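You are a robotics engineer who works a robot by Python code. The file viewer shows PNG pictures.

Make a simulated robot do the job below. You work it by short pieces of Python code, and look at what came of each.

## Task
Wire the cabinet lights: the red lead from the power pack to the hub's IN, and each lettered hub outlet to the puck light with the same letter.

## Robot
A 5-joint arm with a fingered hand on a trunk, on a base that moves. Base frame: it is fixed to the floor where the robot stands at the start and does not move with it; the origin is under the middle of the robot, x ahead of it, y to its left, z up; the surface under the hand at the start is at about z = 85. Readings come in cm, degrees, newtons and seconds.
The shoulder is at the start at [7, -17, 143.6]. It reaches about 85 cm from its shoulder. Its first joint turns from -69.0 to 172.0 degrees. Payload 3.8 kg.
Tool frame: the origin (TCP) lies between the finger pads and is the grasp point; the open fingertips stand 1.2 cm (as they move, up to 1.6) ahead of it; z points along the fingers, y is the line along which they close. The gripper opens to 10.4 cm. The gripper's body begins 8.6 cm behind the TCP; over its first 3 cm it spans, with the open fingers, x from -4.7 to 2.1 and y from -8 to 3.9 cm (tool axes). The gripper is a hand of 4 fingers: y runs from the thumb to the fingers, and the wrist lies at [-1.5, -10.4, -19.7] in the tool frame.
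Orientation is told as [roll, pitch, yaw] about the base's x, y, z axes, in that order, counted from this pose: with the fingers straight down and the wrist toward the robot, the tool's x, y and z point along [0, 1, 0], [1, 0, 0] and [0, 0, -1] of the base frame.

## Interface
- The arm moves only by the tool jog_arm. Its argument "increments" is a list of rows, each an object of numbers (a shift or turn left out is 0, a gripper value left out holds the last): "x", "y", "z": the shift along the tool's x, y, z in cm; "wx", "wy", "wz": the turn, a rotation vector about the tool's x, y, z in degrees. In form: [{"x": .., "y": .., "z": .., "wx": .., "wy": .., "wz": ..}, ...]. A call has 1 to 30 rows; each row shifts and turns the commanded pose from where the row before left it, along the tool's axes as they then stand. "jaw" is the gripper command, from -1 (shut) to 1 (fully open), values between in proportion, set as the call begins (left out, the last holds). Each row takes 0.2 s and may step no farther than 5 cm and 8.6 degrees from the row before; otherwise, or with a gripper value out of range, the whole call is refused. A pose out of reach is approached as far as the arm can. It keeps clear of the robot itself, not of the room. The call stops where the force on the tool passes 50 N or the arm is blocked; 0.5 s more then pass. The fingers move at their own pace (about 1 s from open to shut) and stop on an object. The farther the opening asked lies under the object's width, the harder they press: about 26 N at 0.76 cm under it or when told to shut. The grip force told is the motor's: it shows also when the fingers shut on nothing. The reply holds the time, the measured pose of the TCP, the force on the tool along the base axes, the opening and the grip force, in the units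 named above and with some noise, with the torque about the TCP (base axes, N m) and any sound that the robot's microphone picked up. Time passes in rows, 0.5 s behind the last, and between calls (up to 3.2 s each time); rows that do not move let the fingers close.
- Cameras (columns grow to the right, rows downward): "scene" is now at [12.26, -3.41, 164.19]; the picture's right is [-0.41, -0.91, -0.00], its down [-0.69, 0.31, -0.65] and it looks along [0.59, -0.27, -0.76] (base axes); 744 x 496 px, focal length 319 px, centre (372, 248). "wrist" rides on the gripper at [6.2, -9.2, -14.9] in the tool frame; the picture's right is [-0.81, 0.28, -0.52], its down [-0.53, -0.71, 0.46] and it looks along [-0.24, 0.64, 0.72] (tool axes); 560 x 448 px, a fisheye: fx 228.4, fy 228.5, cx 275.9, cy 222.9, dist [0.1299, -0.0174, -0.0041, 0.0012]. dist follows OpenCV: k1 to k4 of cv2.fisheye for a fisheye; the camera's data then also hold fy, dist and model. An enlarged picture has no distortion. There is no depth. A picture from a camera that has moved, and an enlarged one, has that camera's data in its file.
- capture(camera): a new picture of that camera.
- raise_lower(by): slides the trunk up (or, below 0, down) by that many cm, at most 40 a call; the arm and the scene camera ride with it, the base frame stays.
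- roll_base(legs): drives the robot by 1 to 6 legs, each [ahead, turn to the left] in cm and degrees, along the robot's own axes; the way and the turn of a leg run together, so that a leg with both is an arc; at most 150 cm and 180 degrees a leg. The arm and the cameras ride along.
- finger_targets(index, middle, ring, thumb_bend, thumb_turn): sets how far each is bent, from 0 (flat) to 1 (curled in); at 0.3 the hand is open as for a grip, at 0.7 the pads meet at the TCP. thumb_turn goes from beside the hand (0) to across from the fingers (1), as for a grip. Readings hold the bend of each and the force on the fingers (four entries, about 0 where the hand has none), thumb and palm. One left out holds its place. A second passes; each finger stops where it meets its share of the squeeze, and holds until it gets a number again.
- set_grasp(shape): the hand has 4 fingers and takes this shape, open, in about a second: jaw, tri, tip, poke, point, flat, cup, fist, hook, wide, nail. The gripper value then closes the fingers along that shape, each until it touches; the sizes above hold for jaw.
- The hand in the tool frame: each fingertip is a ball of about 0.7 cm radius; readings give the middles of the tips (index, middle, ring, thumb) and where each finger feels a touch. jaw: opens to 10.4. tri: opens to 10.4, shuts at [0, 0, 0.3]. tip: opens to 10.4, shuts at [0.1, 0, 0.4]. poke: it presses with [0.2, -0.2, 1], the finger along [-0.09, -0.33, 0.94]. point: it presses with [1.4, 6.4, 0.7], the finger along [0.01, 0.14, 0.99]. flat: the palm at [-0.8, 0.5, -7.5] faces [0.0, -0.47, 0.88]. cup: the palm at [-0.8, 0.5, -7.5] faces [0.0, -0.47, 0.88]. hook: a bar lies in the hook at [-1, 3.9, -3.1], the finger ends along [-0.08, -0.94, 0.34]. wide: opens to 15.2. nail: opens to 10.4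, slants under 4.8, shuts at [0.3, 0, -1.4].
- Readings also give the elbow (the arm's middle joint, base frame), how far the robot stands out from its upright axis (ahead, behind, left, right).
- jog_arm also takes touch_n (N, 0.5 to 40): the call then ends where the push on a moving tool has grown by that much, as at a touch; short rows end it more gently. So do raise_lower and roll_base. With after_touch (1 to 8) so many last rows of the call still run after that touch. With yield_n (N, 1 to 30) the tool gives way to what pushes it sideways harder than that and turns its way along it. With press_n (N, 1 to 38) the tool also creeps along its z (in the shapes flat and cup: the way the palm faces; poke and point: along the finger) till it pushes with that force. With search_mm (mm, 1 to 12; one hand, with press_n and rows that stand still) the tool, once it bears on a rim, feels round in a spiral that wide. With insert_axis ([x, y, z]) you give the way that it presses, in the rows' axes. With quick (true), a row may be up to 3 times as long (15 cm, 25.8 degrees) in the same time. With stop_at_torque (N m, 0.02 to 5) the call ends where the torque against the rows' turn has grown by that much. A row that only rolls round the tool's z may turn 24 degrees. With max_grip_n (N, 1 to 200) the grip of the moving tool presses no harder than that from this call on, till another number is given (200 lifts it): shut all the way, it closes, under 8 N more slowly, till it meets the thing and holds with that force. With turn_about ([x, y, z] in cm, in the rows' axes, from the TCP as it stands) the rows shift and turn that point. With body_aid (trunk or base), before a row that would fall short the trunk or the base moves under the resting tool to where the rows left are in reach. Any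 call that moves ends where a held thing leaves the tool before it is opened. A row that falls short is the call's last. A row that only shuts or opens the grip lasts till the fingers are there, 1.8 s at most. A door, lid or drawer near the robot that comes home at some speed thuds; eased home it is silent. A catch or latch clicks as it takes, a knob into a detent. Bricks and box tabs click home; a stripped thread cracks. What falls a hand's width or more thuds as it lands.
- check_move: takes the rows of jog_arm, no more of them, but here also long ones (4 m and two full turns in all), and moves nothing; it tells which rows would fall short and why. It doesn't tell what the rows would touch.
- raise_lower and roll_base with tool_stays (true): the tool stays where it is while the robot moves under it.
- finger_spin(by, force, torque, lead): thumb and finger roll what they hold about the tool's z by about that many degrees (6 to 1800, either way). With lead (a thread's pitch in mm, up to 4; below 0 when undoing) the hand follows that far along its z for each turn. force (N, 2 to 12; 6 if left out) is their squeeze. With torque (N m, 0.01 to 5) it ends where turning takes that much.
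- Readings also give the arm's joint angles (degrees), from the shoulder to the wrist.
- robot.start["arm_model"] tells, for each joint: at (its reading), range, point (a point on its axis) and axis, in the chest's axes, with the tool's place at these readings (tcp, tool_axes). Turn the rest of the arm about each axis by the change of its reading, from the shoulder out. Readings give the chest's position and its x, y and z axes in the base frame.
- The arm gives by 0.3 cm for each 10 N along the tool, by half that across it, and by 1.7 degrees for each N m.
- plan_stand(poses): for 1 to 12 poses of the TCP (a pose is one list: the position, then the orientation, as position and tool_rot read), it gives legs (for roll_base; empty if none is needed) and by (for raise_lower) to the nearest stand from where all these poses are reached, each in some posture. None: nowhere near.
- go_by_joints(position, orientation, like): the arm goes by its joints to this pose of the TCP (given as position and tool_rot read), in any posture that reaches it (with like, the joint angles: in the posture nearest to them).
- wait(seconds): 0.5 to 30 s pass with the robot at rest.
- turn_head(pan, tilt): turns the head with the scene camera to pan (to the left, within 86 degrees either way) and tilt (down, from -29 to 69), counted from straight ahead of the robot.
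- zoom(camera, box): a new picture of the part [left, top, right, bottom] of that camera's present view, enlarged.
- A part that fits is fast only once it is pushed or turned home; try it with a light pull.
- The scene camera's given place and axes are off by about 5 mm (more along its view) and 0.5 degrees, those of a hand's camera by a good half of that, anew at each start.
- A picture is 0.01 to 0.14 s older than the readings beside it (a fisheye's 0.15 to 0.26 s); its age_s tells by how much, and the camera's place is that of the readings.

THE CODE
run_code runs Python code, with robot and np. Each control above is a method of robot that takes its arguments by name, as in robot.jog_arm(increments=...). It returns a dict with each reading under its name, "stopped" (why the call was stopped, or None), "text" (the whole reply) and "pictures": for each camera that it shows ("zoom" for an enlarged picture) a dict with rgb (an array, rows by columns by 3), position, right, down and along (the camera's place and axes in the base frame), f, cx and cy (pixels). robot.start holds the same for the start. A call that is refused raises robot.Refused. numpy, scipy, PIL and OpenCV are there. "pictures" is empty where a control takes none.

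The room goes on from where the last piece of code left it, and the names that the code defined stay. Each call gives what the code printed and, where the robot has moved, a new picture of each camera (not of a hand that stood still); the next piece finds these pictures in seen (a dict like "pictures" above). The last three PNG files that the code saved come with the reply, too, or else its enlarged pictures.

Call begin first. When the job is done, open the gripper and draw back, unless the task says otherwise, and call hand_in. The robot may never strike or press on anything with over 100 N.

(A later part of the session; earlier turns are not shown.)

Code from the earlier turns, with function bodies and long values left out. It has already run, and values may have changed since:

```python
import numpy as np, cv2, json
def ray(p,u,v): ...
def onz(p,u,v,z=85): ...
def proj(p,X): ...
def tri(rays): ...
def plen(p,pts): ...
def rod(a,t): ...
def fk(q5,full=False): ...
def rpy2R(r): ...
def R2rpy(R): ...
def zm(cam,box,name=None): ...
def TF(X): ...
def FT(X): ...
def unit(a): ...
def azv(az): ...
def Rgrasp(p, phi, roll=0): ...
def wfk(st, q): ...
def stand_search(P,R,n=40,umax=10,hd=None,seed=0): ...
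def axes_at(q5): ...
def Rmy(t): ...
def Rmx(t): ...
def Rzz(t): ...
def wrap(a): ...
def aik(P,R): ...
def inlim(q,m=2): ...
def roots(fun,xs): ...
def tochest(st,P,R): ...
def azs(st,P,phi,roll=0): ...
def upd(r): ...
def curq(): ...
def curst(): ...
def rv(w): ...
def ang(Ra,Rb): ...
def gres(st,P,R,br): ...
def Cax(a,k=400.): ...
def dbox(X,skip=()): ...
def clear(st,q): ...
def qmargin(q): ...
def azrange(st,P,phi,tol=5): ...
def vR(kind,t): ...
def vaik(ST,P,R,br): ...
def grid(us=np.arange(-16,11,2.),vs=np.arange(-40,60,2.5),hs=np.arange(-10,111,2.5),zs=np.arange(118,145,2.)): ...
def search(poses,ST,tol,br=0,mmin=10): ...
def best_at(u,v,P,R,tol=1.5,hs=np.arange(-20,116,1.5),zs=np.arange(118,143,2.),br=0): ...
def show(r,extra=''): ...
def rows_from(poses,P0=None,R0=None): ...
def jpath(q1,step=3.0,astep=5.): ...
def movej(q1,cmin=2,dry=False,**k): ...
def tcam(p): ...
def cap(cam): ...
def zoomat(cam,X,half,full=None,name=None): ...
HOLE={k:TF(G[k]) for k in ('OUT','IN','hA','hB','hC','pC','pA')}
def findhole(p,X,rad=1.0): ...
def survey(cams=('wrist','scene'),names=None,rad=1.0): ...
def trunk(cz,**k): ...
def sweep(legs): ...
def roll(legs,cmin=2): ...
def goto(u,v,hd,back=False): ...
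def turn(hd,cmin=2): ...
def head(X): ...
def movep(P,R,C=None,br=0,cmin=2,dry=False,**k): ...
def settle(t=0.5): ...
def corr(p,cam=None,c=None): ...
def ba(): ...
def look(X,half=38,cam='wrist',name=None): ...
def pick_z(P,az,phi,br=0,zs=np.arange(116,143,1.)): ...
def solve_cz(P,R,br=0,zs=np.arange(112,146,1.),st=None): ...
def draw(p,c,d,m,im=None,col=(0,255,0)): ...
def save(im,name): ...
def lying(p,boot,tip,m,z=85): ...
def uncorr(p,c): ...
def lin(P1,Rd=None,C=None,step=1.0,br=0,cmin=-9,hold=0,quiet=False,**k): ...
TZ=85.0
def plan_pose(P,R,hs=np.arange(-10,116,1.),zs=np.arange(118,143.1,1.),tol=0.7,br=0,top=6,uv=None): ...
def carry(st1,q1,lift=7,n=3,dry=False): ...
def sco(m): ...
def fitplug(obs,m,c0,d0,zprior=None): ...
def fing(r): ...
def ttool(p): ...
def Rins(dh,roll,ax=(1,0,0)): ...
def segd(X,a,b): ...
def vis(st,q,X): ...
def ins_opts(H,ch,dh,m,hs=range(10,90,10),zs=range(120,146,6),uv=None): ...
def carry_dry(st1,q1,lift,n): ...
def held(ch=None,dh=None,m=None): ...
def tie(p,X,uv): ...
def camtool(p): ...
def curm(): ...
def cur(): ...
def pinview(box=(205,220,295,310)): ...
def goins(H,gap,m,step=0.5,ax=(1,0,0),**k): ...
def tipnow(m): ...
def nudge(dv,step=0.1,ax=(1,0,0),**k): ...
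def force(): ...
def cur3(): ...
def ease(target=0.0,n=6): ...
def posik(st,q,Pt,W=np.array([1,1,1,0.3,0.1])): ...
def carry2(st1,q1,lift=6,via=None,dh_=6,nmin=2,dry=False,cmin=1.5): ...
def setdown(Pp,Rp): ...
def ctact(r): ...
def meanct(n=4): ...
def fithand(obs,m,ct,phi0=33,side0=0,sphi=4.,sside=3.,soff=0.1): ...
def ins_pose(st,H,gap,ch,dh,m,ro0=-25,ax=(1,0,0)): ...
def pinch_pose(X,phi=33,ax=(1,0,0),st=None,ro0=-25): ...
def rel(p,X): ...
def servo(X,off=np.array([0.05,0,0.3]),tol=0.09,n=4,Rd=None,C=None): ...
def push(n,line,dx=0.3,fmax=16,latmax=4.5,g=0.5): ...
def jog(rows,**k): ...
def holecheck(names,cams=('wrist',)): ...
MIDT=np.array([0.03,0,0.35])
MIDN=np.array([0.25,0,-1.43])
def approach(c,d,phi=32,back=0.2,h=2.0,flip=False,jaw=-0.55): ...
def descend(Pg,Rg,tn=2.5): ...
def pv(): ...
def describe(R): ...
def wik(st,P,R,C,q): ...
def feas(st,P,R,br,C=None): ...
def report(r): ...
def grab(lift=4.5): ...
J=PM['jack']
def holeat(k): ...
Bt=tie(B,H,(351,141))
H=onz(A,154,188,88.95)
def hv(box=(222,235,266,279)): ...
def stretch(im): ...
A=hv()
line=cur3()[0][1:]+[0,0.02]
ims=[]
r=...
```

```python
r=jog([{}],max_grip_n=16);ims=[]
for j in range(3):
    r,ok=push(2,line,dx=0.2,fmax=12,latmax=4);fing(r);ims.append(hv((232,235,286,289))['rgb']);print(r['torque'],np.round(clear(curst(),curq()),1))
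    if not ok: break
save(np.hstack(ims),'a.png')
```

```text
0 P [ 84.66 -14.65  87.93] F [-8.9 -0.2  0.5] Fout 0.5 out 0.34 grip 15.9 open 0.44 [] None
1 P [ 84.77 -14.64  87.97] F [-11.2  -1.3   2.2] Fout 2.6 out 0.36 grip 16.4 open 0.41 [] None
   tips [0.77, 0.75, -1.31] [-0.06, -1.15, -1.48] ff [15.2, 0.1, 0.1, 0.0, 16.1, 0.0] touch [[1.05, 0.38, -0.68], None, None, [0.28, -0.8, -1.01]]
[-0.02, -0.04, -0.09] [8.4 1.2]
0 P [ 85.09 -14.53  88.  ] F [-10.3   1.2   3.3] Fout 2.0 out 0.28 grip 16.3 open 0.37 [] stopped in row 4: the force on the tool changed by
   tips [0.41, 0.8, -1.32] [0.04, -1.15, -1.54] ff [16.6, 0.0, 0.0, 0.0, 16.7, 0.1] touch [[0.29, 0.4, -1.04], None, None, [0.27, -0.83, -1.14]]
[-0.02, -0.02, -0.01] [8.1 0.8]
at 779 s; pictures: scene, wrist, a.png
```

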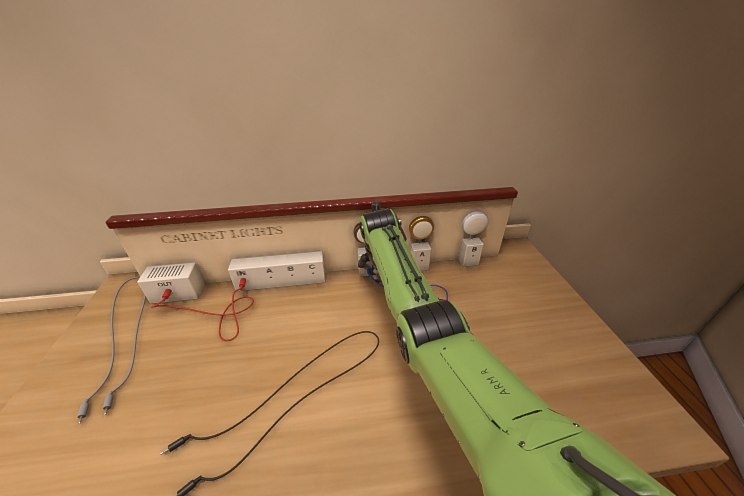

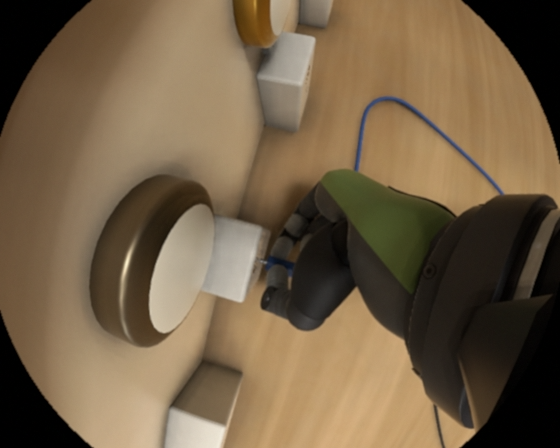

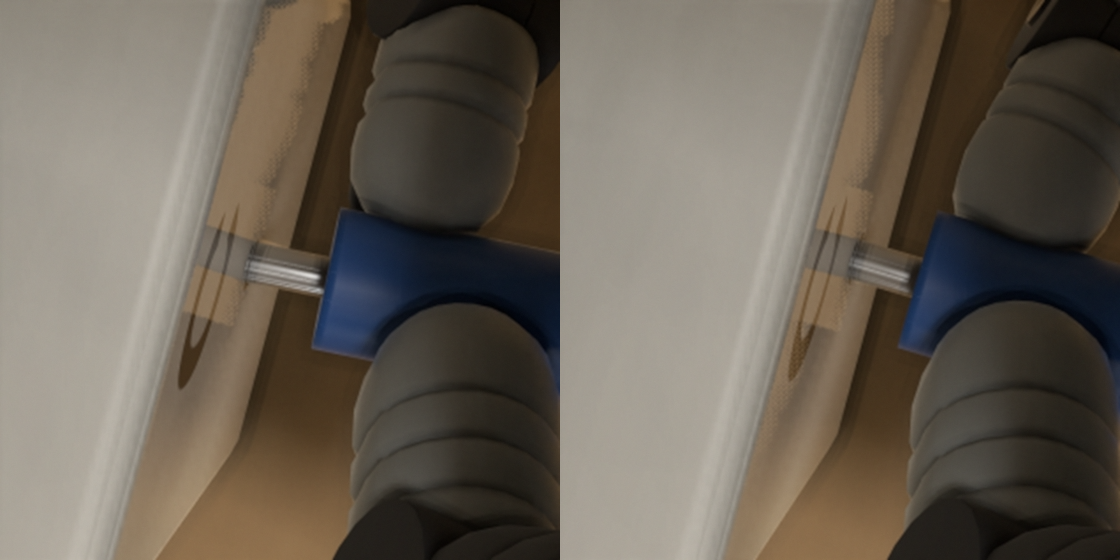

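```python
def letgo(jaw=-0.55):
    F=force();P,R=cur()
    if F[0]<-2: r=lin(P+[max(F[0]/22,-0.7),0,0],R,C=Cax([1,0,0],400),step=0.25,hold=1,quiet=True);print(force().round(1))
    r=jog([{}]*5,jaw=jaw,max_grip_n=20);show(r);return r
def backoff(dist=3.5,up=2.5):
    P,R=cur();r=lin(P-unit(R[:,2]*[0.9,1,1])*dist,R,C=Cax([1,0,0],30),step=0.5,touch_n=4)
    assert not r['stopped'];return trunk(curst()[3]+up,touch_n=5)
r=letgo();A=hv((232,235,286,289));a=A['rgb']
r=backoff()
r=upd(robot.set_grasp(shape='tip'));MID=MIDT;r=jog([{}]*5,jaw=-0.5);show(r)
A=look(H-[1.5,0,0],30);B=look(H-[2,0,0],30,'scene',name='b.png');save(np.hstack([a,A['rgb']]),'a.png')
```

```text
[2.2 0.8 1.7]
 P [ 84.74 -14.31  87.88] F [0.3 0.  0.5] open 2.46 grip 0.1 q [ 58.  10.  42. -82. 115.] stop: None 
dev 1.8 cl [8.5 1.5] P [ 83.36 -16.3   90.53] F [-0.7  0.1  0.6] open 2.46 grip 0.1 q [ 54.  12.  54. -91. 114.] stop: None 
 P [ 83.17 -16.4   92.91] F [-0.1  0.1 -0. ] open 2.49 grip 0.0 q [ 54.  12.  54. -91. 114.] stop: None
at 791 s; pictures: scene, wrist, b.png, a.png
```

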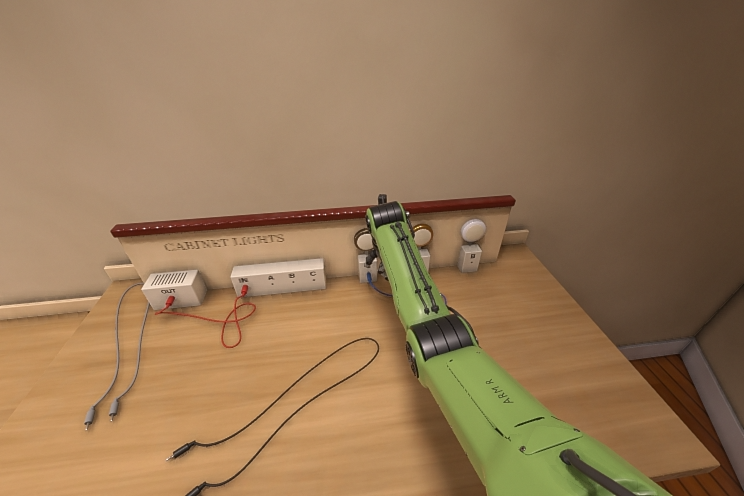

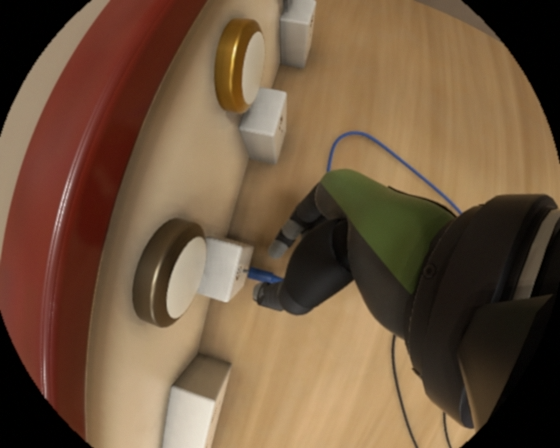

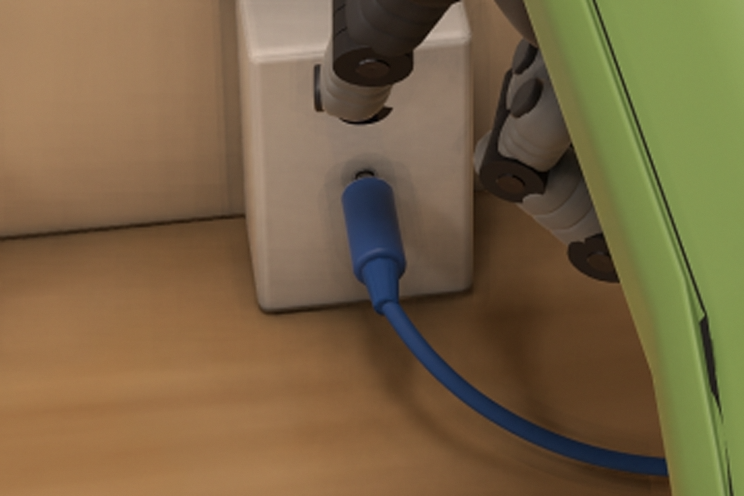

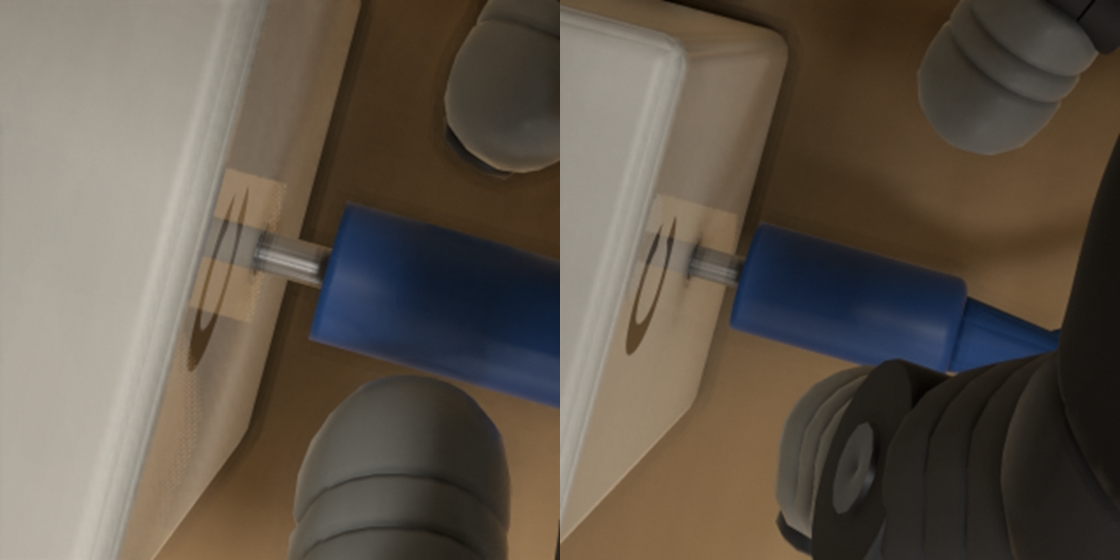

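```python
print(tri([ray(A,690-560,262),ray(B,364,177)]))
c,d=fitplug([(A,dict(front=(748-560,277),back=(957-560,327))),(B,dict(back=(380,266),boot=(386,305)))],J,H-[1.7,0,0],azv(0))
def regrip(X,phi=35,ro0=-25):
    P,R,q,ro=pinch_pose(X,phi,ro0=ro0);print('roll',round(ro,1),q.round(0),np.round(clear(curst(),q),1));zp=unit(R[:,2]*[0,1,1])
    r=lin(P-zp*2.0-[0.5,0,0],R,C=Cax([1,0,0],100),step=0.6,touch_n=3);assert not r['stopped']
    r=lin(P,R,C=Cax([1,0,0],100),step=0.3,touch_n=3,hold=1);assert not r['stopped']
    servo(X)
X=np.array([c[0]-0.5,c[1]+0.02,88.93]);print(X)
regrip(X)
A=pinview((225,228,305,308));save(A['rgb'],'a.png');B=look(H-[2,0,0],30,'scene',name='b.png')
```

```text
(array([ 86.11, -15.06,  88.9 ]), [0.003922316273036585, 0.003922316273041925])
fit c [ 84.27 -15.08  89.04] az -1.8 el 8.1 rms 0.021
[ 83.77 -15.06  88.93]
roll -38.9 [ 45.  10.  61. -79. 121.] [10.7  2.4]
dev 1.6 cl [10.5  3.9] P [ 82.95 -16.42  90.71] F [-0.   0.1  0.5] open 2.49 grip 0.1 q [ 44.  12.  65. -83. 120.] stop: None 
dev 0.5 cl [10.4  2.4] P [ 83.79 -15.32  89.08] F [ 0.1 -0.2  0.3] open 2.49 grip 0.0 q [ 45.  11.  60. -79. 121.] stop: None 
  err [-0.32  0.08 -0.06]
  err [0.06 0.04 0.04]
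at 795 s; pictures: scene, wrist, a.png, b.png
```

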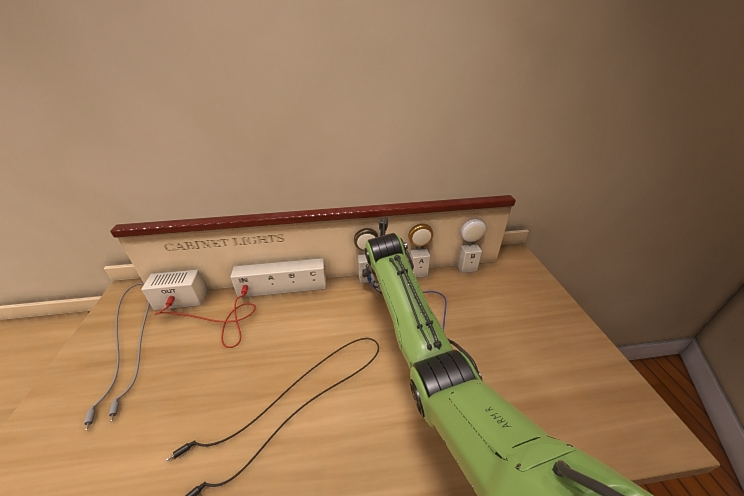

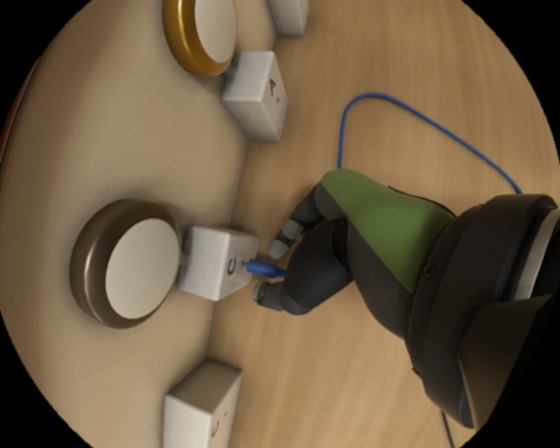

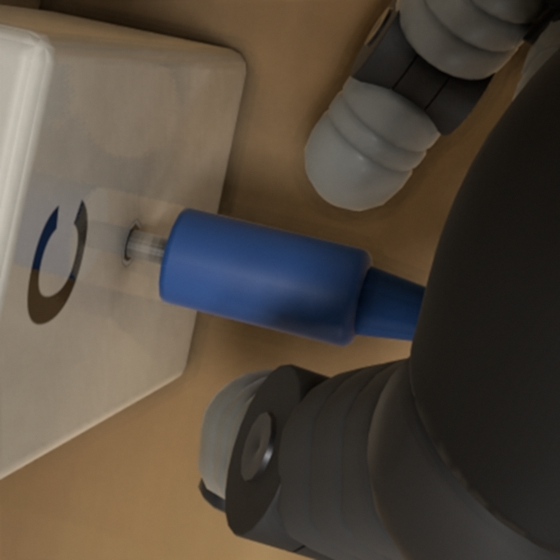

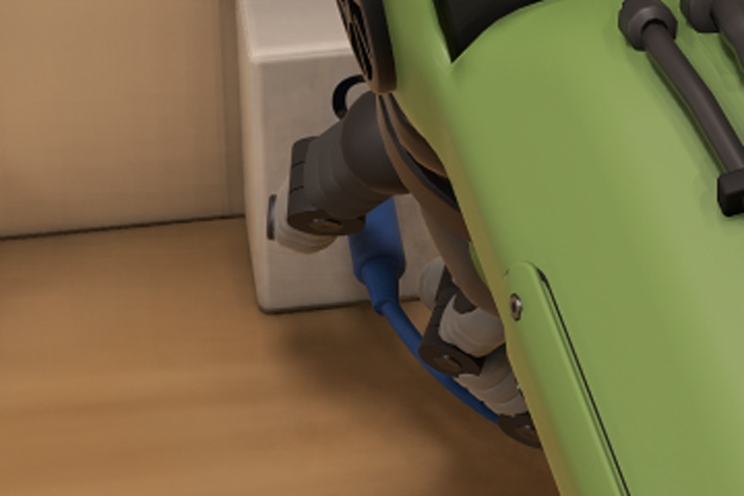

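```python
def seat(fmax=15,n=5,grip=20,dx=0.2):
    r=jog([{}]*7,jaw=-1,max_grip_n=grip);show(r);fing(r)
    line=cur3()[0][1:];ims=[]
    for j in range(n):
        r,ok=push(2,line,dx=dx,fmax=fmax,latmax=4.5);ims.append(pinview((228,232,292,296))['rgb'])
        if not ok: break
    save(np.hstack(ims[-3:]),'a.png');return r,line
r,line=seat(fmax=15,n=4)
```

```text
P [ 83.53 -15.18  88.99] F [-0.3 -0.1  0.2] open 0.65 grip 19.7 q [ 44.  10.  61. -79. 121.] stop: None 
   tips [0.08, 1.02, 0.38] [0.03, -1.11, 0.3] ff [19.1, 0.0, 0.1, 0.0, 18.7, 0.0] touch [[0.13, 0.59, 0.45], None, None, [-0.03, -0.53, 0.35]]
0 P [ 83.51 -15.18  89.02] F [-3.  -0.7 -0.2] Fout 0.2 out -0.00 grip 19.8 open 0.65 [] None
1 P [ 83.58 -15.17  89.11] F [-6.8 -1.1  0. ] Fout 0.7 out -0.05 grip 20.2 open 0.64 [] None
0 P [ 83.75 -15.2   89.18] F [-8.7 -0.6 -0.1] Fout 0.3 out -0.03 grip 19.8 open 0.62 [] None
1 P [ 83.77 -15.21  89.11] F [-11.6  -0.7  -0.1] Fout 0.4 out -0.07 grip 19.9 open 0.62 [] None
0 P [ 83.85 -15.19  88.93] F [-14.6  -0.7   2.1] Fout 2.1 out -0.02 grip 20.1 open 0.62 [] None
1 P [ 84.2  -15.1   89.13] F [-12.    0.    1.8] Fout 1.4 out -0.03 grip 19.4 open 0.62 [] None
0 P [ 84.33 -15.13  89.08] F [-14.9   0.3   1.6] Fout 1.0 out 0.01 grip 19.8 open 0.63 [] None
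1 P [ 84.26 -15.09  89.1 ] F [-8.2 -0.   3.1] Fout 2.4 out 0.01 grip 19.9 open 0.63 [] stopped in row 3: the force on the tool changed by
at 805 s; pictures: scene, wrist, a.png
```

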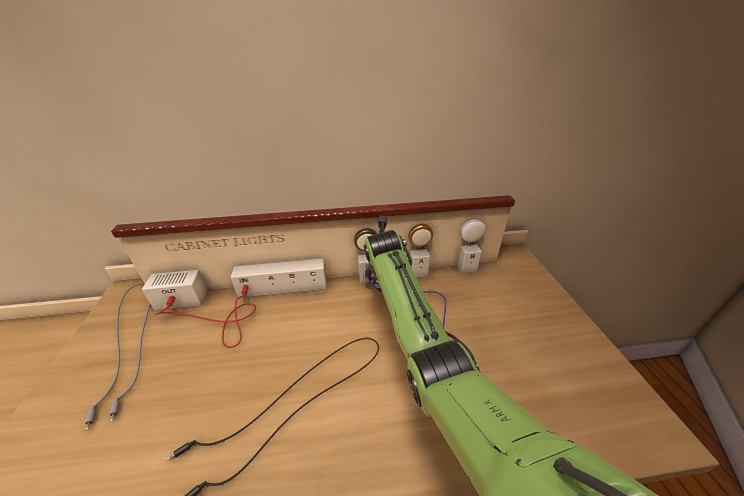

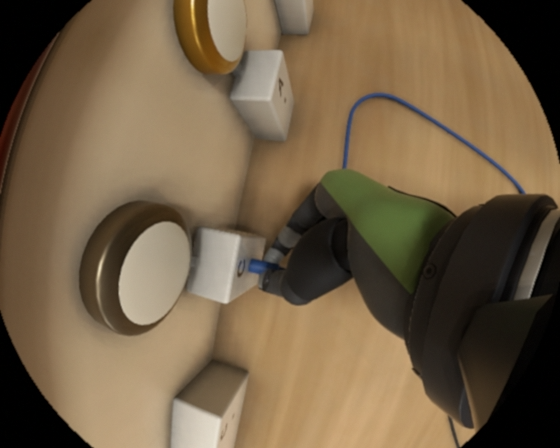

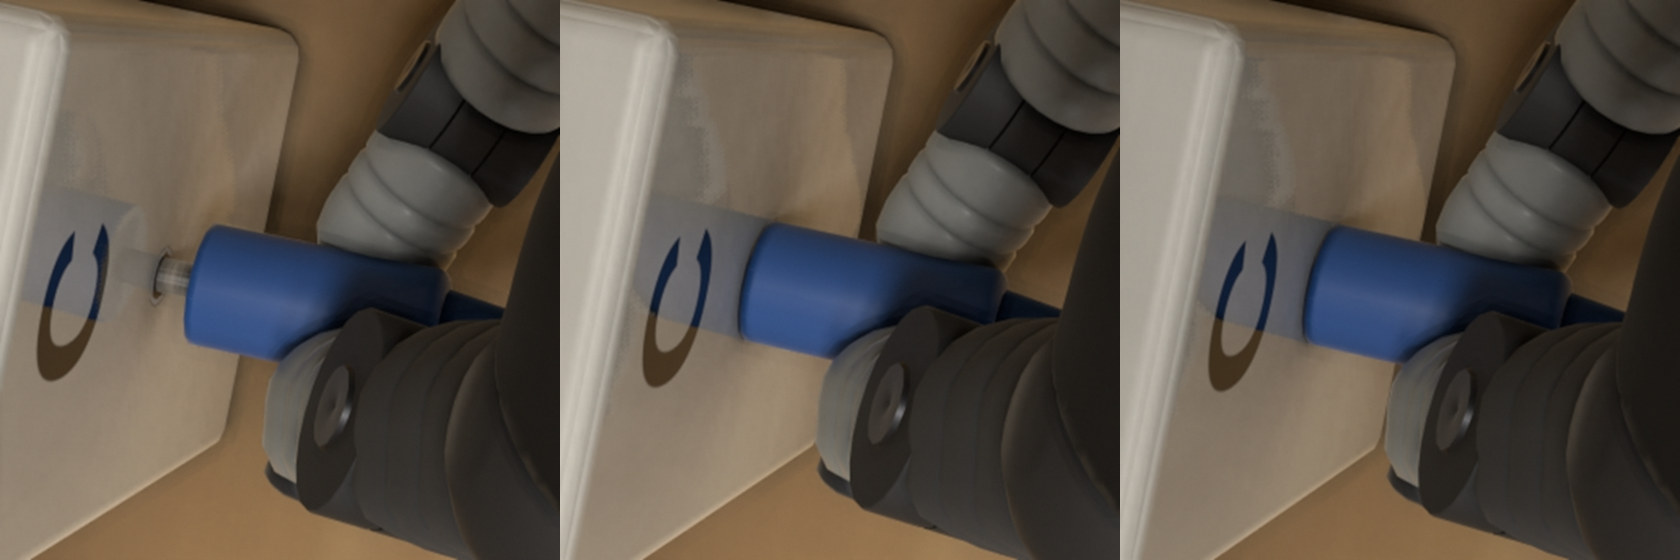

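```python
def finish():
    ease(2.5,n=4);a=pinview((228,232,292,296))['rgb'];print('pull',force().round(1))
    ease(-1.0,n=2)
    r=jog([{}]*5,jaw=-0.55);show(r)
    r=backoff(3.0,3.0);settle();return a
a=finish();A=look(H-[1.5,0,0],30);B=look(H-[2,0,0],30,'scene',name='b.png');save(np.hstack([a,A['rgb']]),'a.png')
```

```text
ease -0.45 [-1.8 -0.1  2.7] None
ease -0.18 [1.  0.1 3.2] None
ease -0.06 [ 2.7 -0.7  2.2] None
pull [ 2.7 -0.7  2.2]
ease 0.15 [0.3 0.2 3.3] None
ease 0.05 [-1.8 -1.   2.3] None
 P [ 84.05 -15.11  88.8 ] F [-0.2 -0.4  0.6] open 2.3 grip 0.0 q [ 46.  10.  58. -78. 121.] stop: None 
dev 1.9 cl [10.2  2.6] P [ 82.36 -16.71  90.77] F [-0.4  0.  -0.4] open 2.3 grip 0.0 q [ 43.  12.  67. -85. 120.] stop: None
at 819 s; pictures: scene, wrist, b.png, a.png
```

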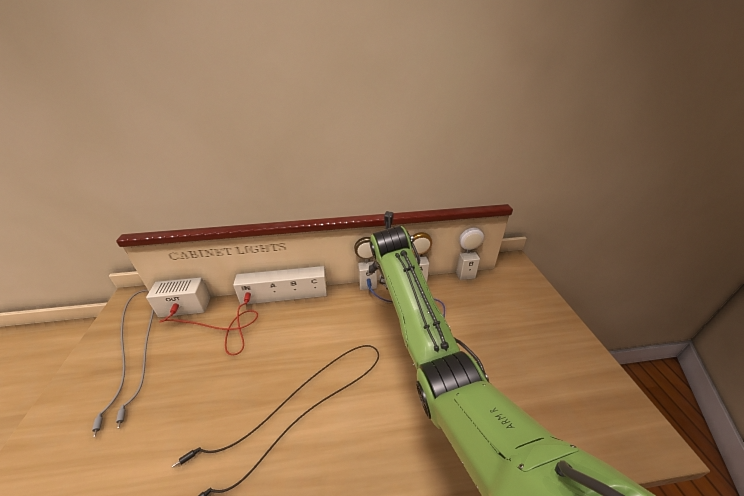

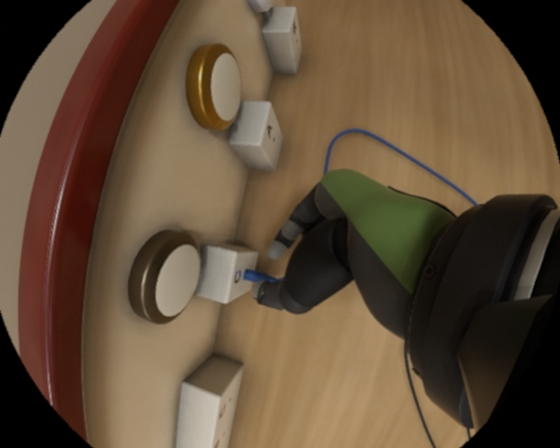

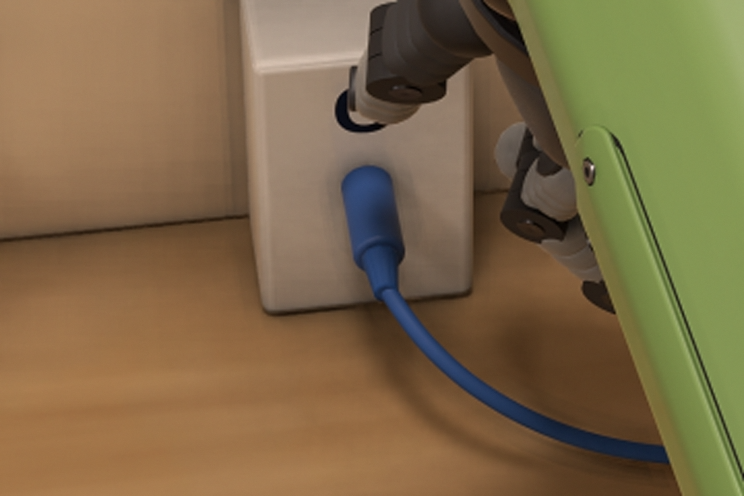

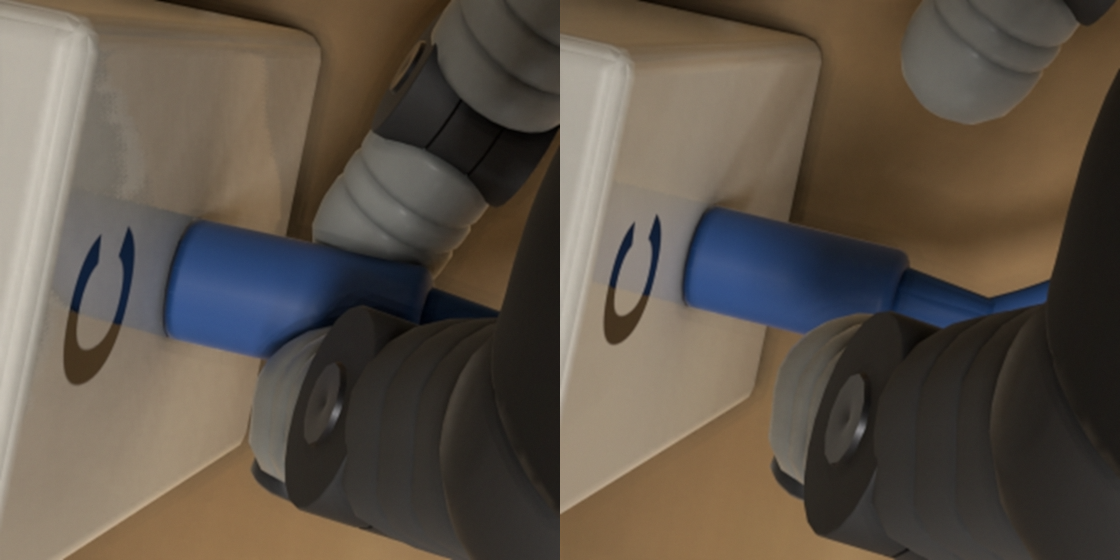

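```python
def away():
    P,R=cur();r=lin(P+[-6,0,3],R,C=Cax([1,0,0],5),step=1.5,touch_n=6);assert not r['stopped'];return r
away();trunk(134)
r=upd(robot.set_grasp(shape='nail'));MID=MIDN;r=jog([{}]*3,jaw=-0.55,max_grip_n=5)
c=np.array([62,-25,85.6]);d=azv(90)
o=plan_pose(c-d*3.5+[0,0,-1.1],Rgrasp(d,27),zs=np.arange(126,141.1),top=3,tol=0.7);st1,q1=o[0]
carry2(st1,q1,7,dry=True)
r=carry2(st1,q1,7)
A=look(c,62,name='a.png')
```

```text
dev 0.9 cl [9.7 6.7] P [ 76.45 -16.82  96.78] F [ 0.1 -0.1  0.4] open 2.3 grip 0.1 q [ 35.  12.  89. -99. 122.] stop: None 
[  5.81  -6.91  44.   141.  ] res -0.4 m 26.0 [-40.  53.  69.  10. 103.] [11.4  0.4]
[  5.81  -6.91  41.   139.  ] res 0.6 m 25.0 [-41.  57.  74.   7. 104.] [11.4  0.6]
[  5.81  -6.91  40.   138.  ] res 0.3 m 24.0 [-42.  59.  77.   5. 105.] [11.4  0.5]
1 [ 21. 137.] [ 77. -10. 107.] [ 73. -23. 101.] [ 11.  28. 104. -81. 118.] [16.2 11.9]
2 [ 27. 140.] [ 74. -16. 104.] [ 70. -25.  99.] [-11.  44. 105. -58. 114.] [19.  13.7]
3 [ 32. 142.] [ 71. -18. 102.] [ 67. -27.  96.] [-30.  59.  99. -34. 110.] [22.2 12.8]
4 [ 38. 145.] [ 69. -21.  99.] [ 64. -29.  94.] [-43.  64.  86. -10. 106.] [21.7 10.5]
5 [ 44. 148.] [ 66. -23.  97.] [ 62. -29.  91.] [-40.  53.  69.  10. 103.] [18.4  7.4]
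worst [16.24  7.35]
worst [16.24  7.35]
None P [ 61.72 -28.73  91.3 ] F [ 0.1 -0.   0.1] open 2.35 grip 0.0 q [-40.  54.  69.  10. 103.] stop: None 
[  5.78  -7.    43.9  147.93]
at 848 s; pictures: scene, wrist, a.png
```

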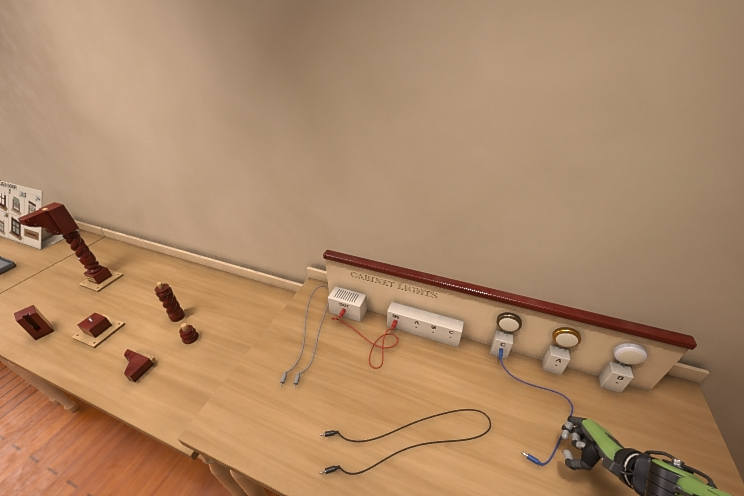

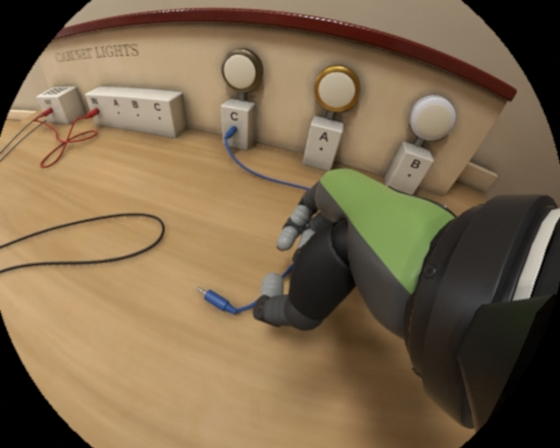

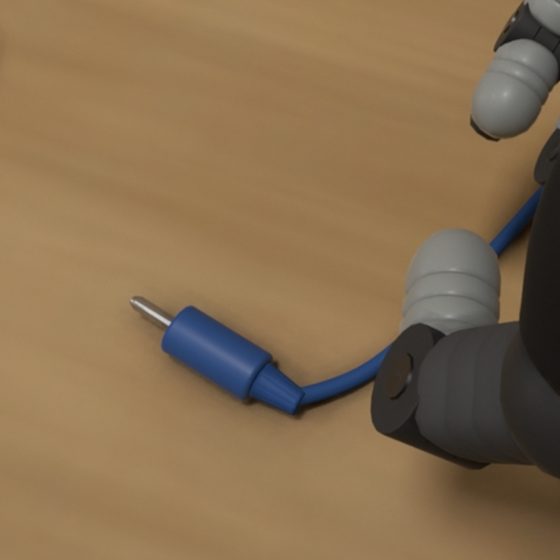

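```python
c,d=lying(A,(298,402),(132,300),J,TZ)
def restand(c,d,phi,lift=6,flip=False,zs=np.arange(126,142.1)):
    R=Rgrasp(-d if flip else d,phi);o=plan_pose(c-R@MID+[0,0,0.25],R,zs=zs,top=3,tol=0.6);st1,q1=o[0]
    r=carry2(st1,q1,lift);head(c);return r
restand(c,d,27);settle()
r=jog([{}]*4,jaw=0.2);A=look(c,45);r=jog([{}]*4,jaw=-0.55)
save(draw(A,c,d,J),'a.png')
```

```text
centre [ 59.46 -24.23  85.6 ] az 77.7 len 4.79
[  5.78  -7.    38.   142.  ] res 0.1 m 33.0 [-33.  44.  84. -13.  97.] [11.4  0.4]
[  5.78  -7.    38.   141.  ] res -0.5 m 31.0 [-35.  46.  86. -15.  99.] [11.4  0.3]
[  5.78  -7.    37.   140.  ] res 0.1 m 31.0 [-35.  47.  89. -16. 100.] [11.4  0.4]
worst [17.29  6.42]
None P [ 59.52 -23.81  90.48] F [-0.3  0.   0.1] open 2.35 grip 0.0 q [-33.  44.  84. -13.  97.] stop: None 
[  5.78  -6.93  37.97 147.75]
at 857 s; pictures: scene, wrist, a.png
```

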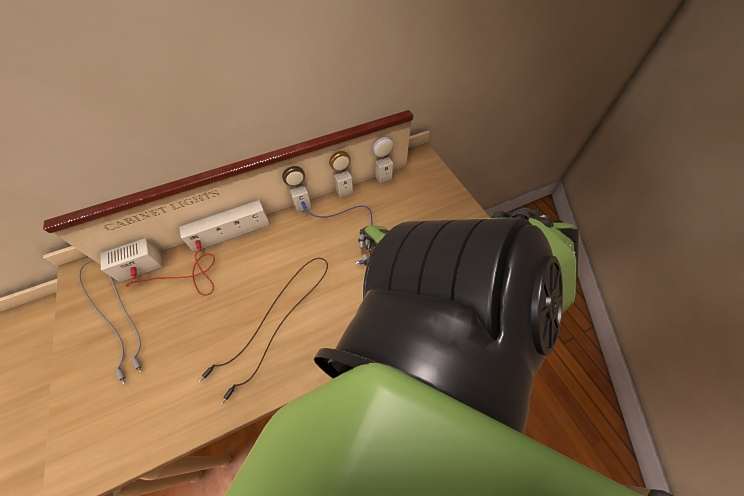

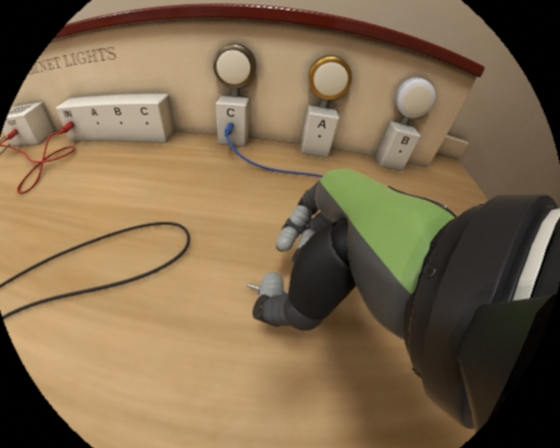

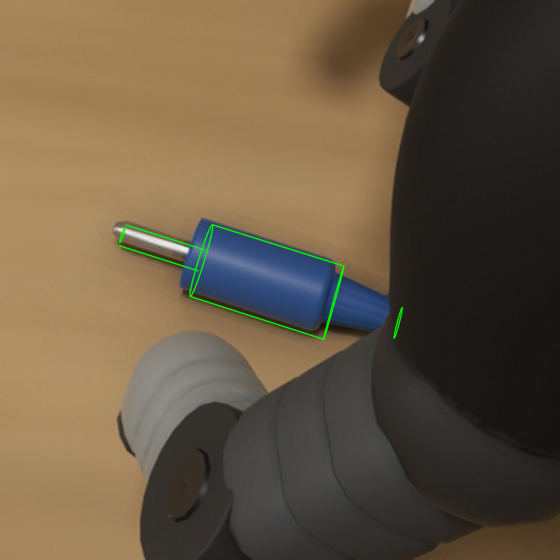

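```python
c,d=fitplug([(A,dict(tip=(114,229),front=(192,253),back=(324,295)))],J,c,d,zprior=85.6)
Pg,Rg=approach(c,d,phi=27,back=0.25)
r=descend(Pg,Rg,3);r=jog([{}]*2);fing(r);report(r)
A=pv();save(draw(A,c,d,J),'a.png')
```

```text
fit c [ 59.57 -24.07  85.6 ] az 77.8 el -0.0 rms 0.005
cz [(141.7, array([-33.,  45.,  84., -13.,  98.]))]
movej n 3 clear [17.09  6.19] zmin 90.2 end [ 59.62 -23.91  90.55]
 P [ 59.57 -23.94  90.72] F [-0.   1.2  0.5] open 2.3 grip 0.1 q [-34.  45.  85. -14.  98.] stop: None 
dev 0.1 cl [13.4  2.5] P [ 59.5  -23.91  86.52] F [-0.4  1.1 -0.9] open 2.3 grip 0.0 q [-33.  45.  84. -14.  98.] stop: None 
 P [ 59.54 -24.03  85.06] F [-0.4 -0.1  0.2] open 2.3 grip 0.1 q [-33.  45.  84. -13.  98.] stop: None 
dev 0.4 cl [10.9  0.1] P [ 59.47 -23.91  84.54] F [0.1 0.  2.2] open 2.4 grip 0.1 q [-32.  44.  83. -12.  96.] stop: stopped in row 13: the force on the tool changed by as much as was asked; the commanded pose now lies on the row's line, as far along as the tool got 
   tips [0.29, 1.91, -1.37] [0.25, -1.89, -1.48] ff [0.0, 0.0, 0.0, 0.0, 1.9, 0.0] touch [None, None, None, [-0.22, -2.2, -0.71]]
target [ 59.61 -23.9   84.46] at [ 59.47 -23.98  84.47]
   tips [0.29, 1.91, -1.37] [0.25, -1.89, -1.48] ff [0.1, 0.0, 0.1, 0.0, 2.3, 0.0] touch [None, None, None, [-0.21, -2.19, -0.69]]
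touch z [(3, np.float64(84.99))] tips z [85.83, 85.9] az 77 phi 27 roll 0
at 866 s; pictures: scene, wrist, a.png
```

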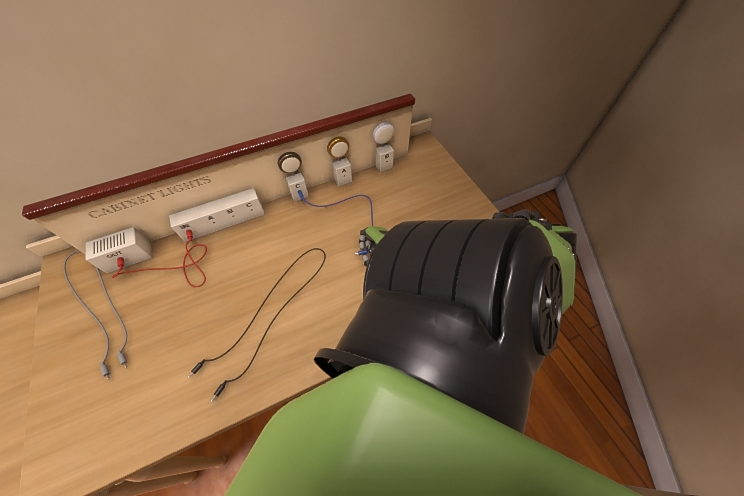

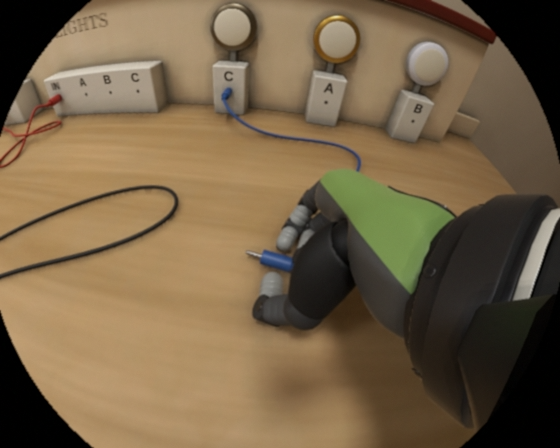

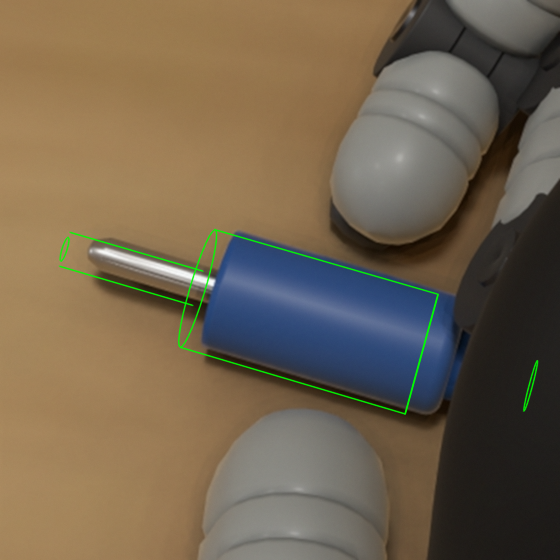

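```python
A=grab()
ins_opts(HOLE['hC'],np.array([0.3,-0.1,-1.2]),unit([np.cos(0.47),-0.03,np.sin(0.47)]),J,hs=range(15,60,8),zs=range(120,139,6))
```

```text
P [ 59.61 -23.96  84.28] F [-0.2 -0.1  2.4] open 0.66 grip 3.1 q [-32.  44.  82. -12.  96.] stop: None 
   tips [0.5, 0.88, -1.42] [0.31, -1.31, -1.54] ff [5.5, 0.0, 0.0, 0.1, 5.6, 0.0] touch [[0.24, 0.49, -1.2], None, None, [0.18, -0.75, -1.43]]
 P [ 59.54 -24.    88.86] F [-0.5 -0.4  0.4] open 0.6 grip 2.7 q [-32.  44.  82. -12.  96.] stop: None 
   tips [0.37, 0.92, -1.29] [0.31, -1.31, -1.54] ff [3.3, 0.0, 0.0, 0.0, 3.2, 0.0] touch [[0.33, 0.44, -1.3], None, None, [0.23, -0.71, -1.41]]
15 120 roll -48->-48 [ 63.  -1.  34. -76. 126.] m 21 cl [9.3 0.7] vis tip -0.1 front 0.4
23 120 roll -43->-43 [ 56.   7.  48. -84. 127.] m 26 cl [9.3 0.8] vis tip -0.8 front -0.5
23 126 roll -44->-44 [ 55.   6.  38. -73. 127.] m 29 cl [9.3 0.8] vis tip -0.9 front -0.7
31 120 roll -38->-38 [ 51.  15.  56. -91. 128.] m 20 cl [9.3 0.8] vis tip -1.8 front -1.4
31 126 roll -38->-38 [ 49.  14.  49. -80. 129.] m 30 cl [9.3 0.8] vis tip -2.1 front -1.7
31 132 roll -39->-39 [ 50.  14.  34. -67. 130.] m 32 cl [9.3 0.8] vis tip -2.1 front -1.8
39 120 roll -30->-31 [ 46.  24.  62. -96. 130.] m 15 cl [8.7 0.8] vis tip -2.8 front -2.5
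39 126 roll -31->-32 [ 44.  23.  55. -86. 132.] m 25 cl [9.3 0.8] vis tip -3.2 front -2.7
39 132 roll -32->-33 [ 43.  21.  44. -74. 133.] m 36 cl [9.3 0.8] vis tip -3.3 front -2.9
47 120 roll -22->-23 [  41.   33.   66. -100.  132.] m 11 cl [8.5 0.7] vis tip -4.1 front -4.0
47 126 roll -23->-24 [ 38.  31.  59. -91. 134.] m 20 cl [9.3 0.7] vis tip -3.9 front -3.9
47 132 roll -25->-26 [ 38.  29.  49. -79. 136.] m 31 cl [9.3 0.7] vis tip -4.2 front -3.8
55 120 roll -12->-14 [  35.   41.   67. -104.  133.] m 7 cl [8.9 0.5] vis tip -4.9 front -4.7
55 126 roll -14->-15 [ 33.  39.  60. -95. 137.] m 16 cl [9.3 0.6] vis tip -4.9 front -5.0
55 132 roll -16->-17 [ 32.  36.  50. -84. 139.] m 27 cl [9.3 0.6] vis tip -5.0 front -5.2
55 138 roll -19->-21 [ 35.  34.  35. -69. 140.] m 29 cl [9.3 0.7] vis tip -5.2 front -5.0
at 871 s; pictures: scene, wrist, a.png
```

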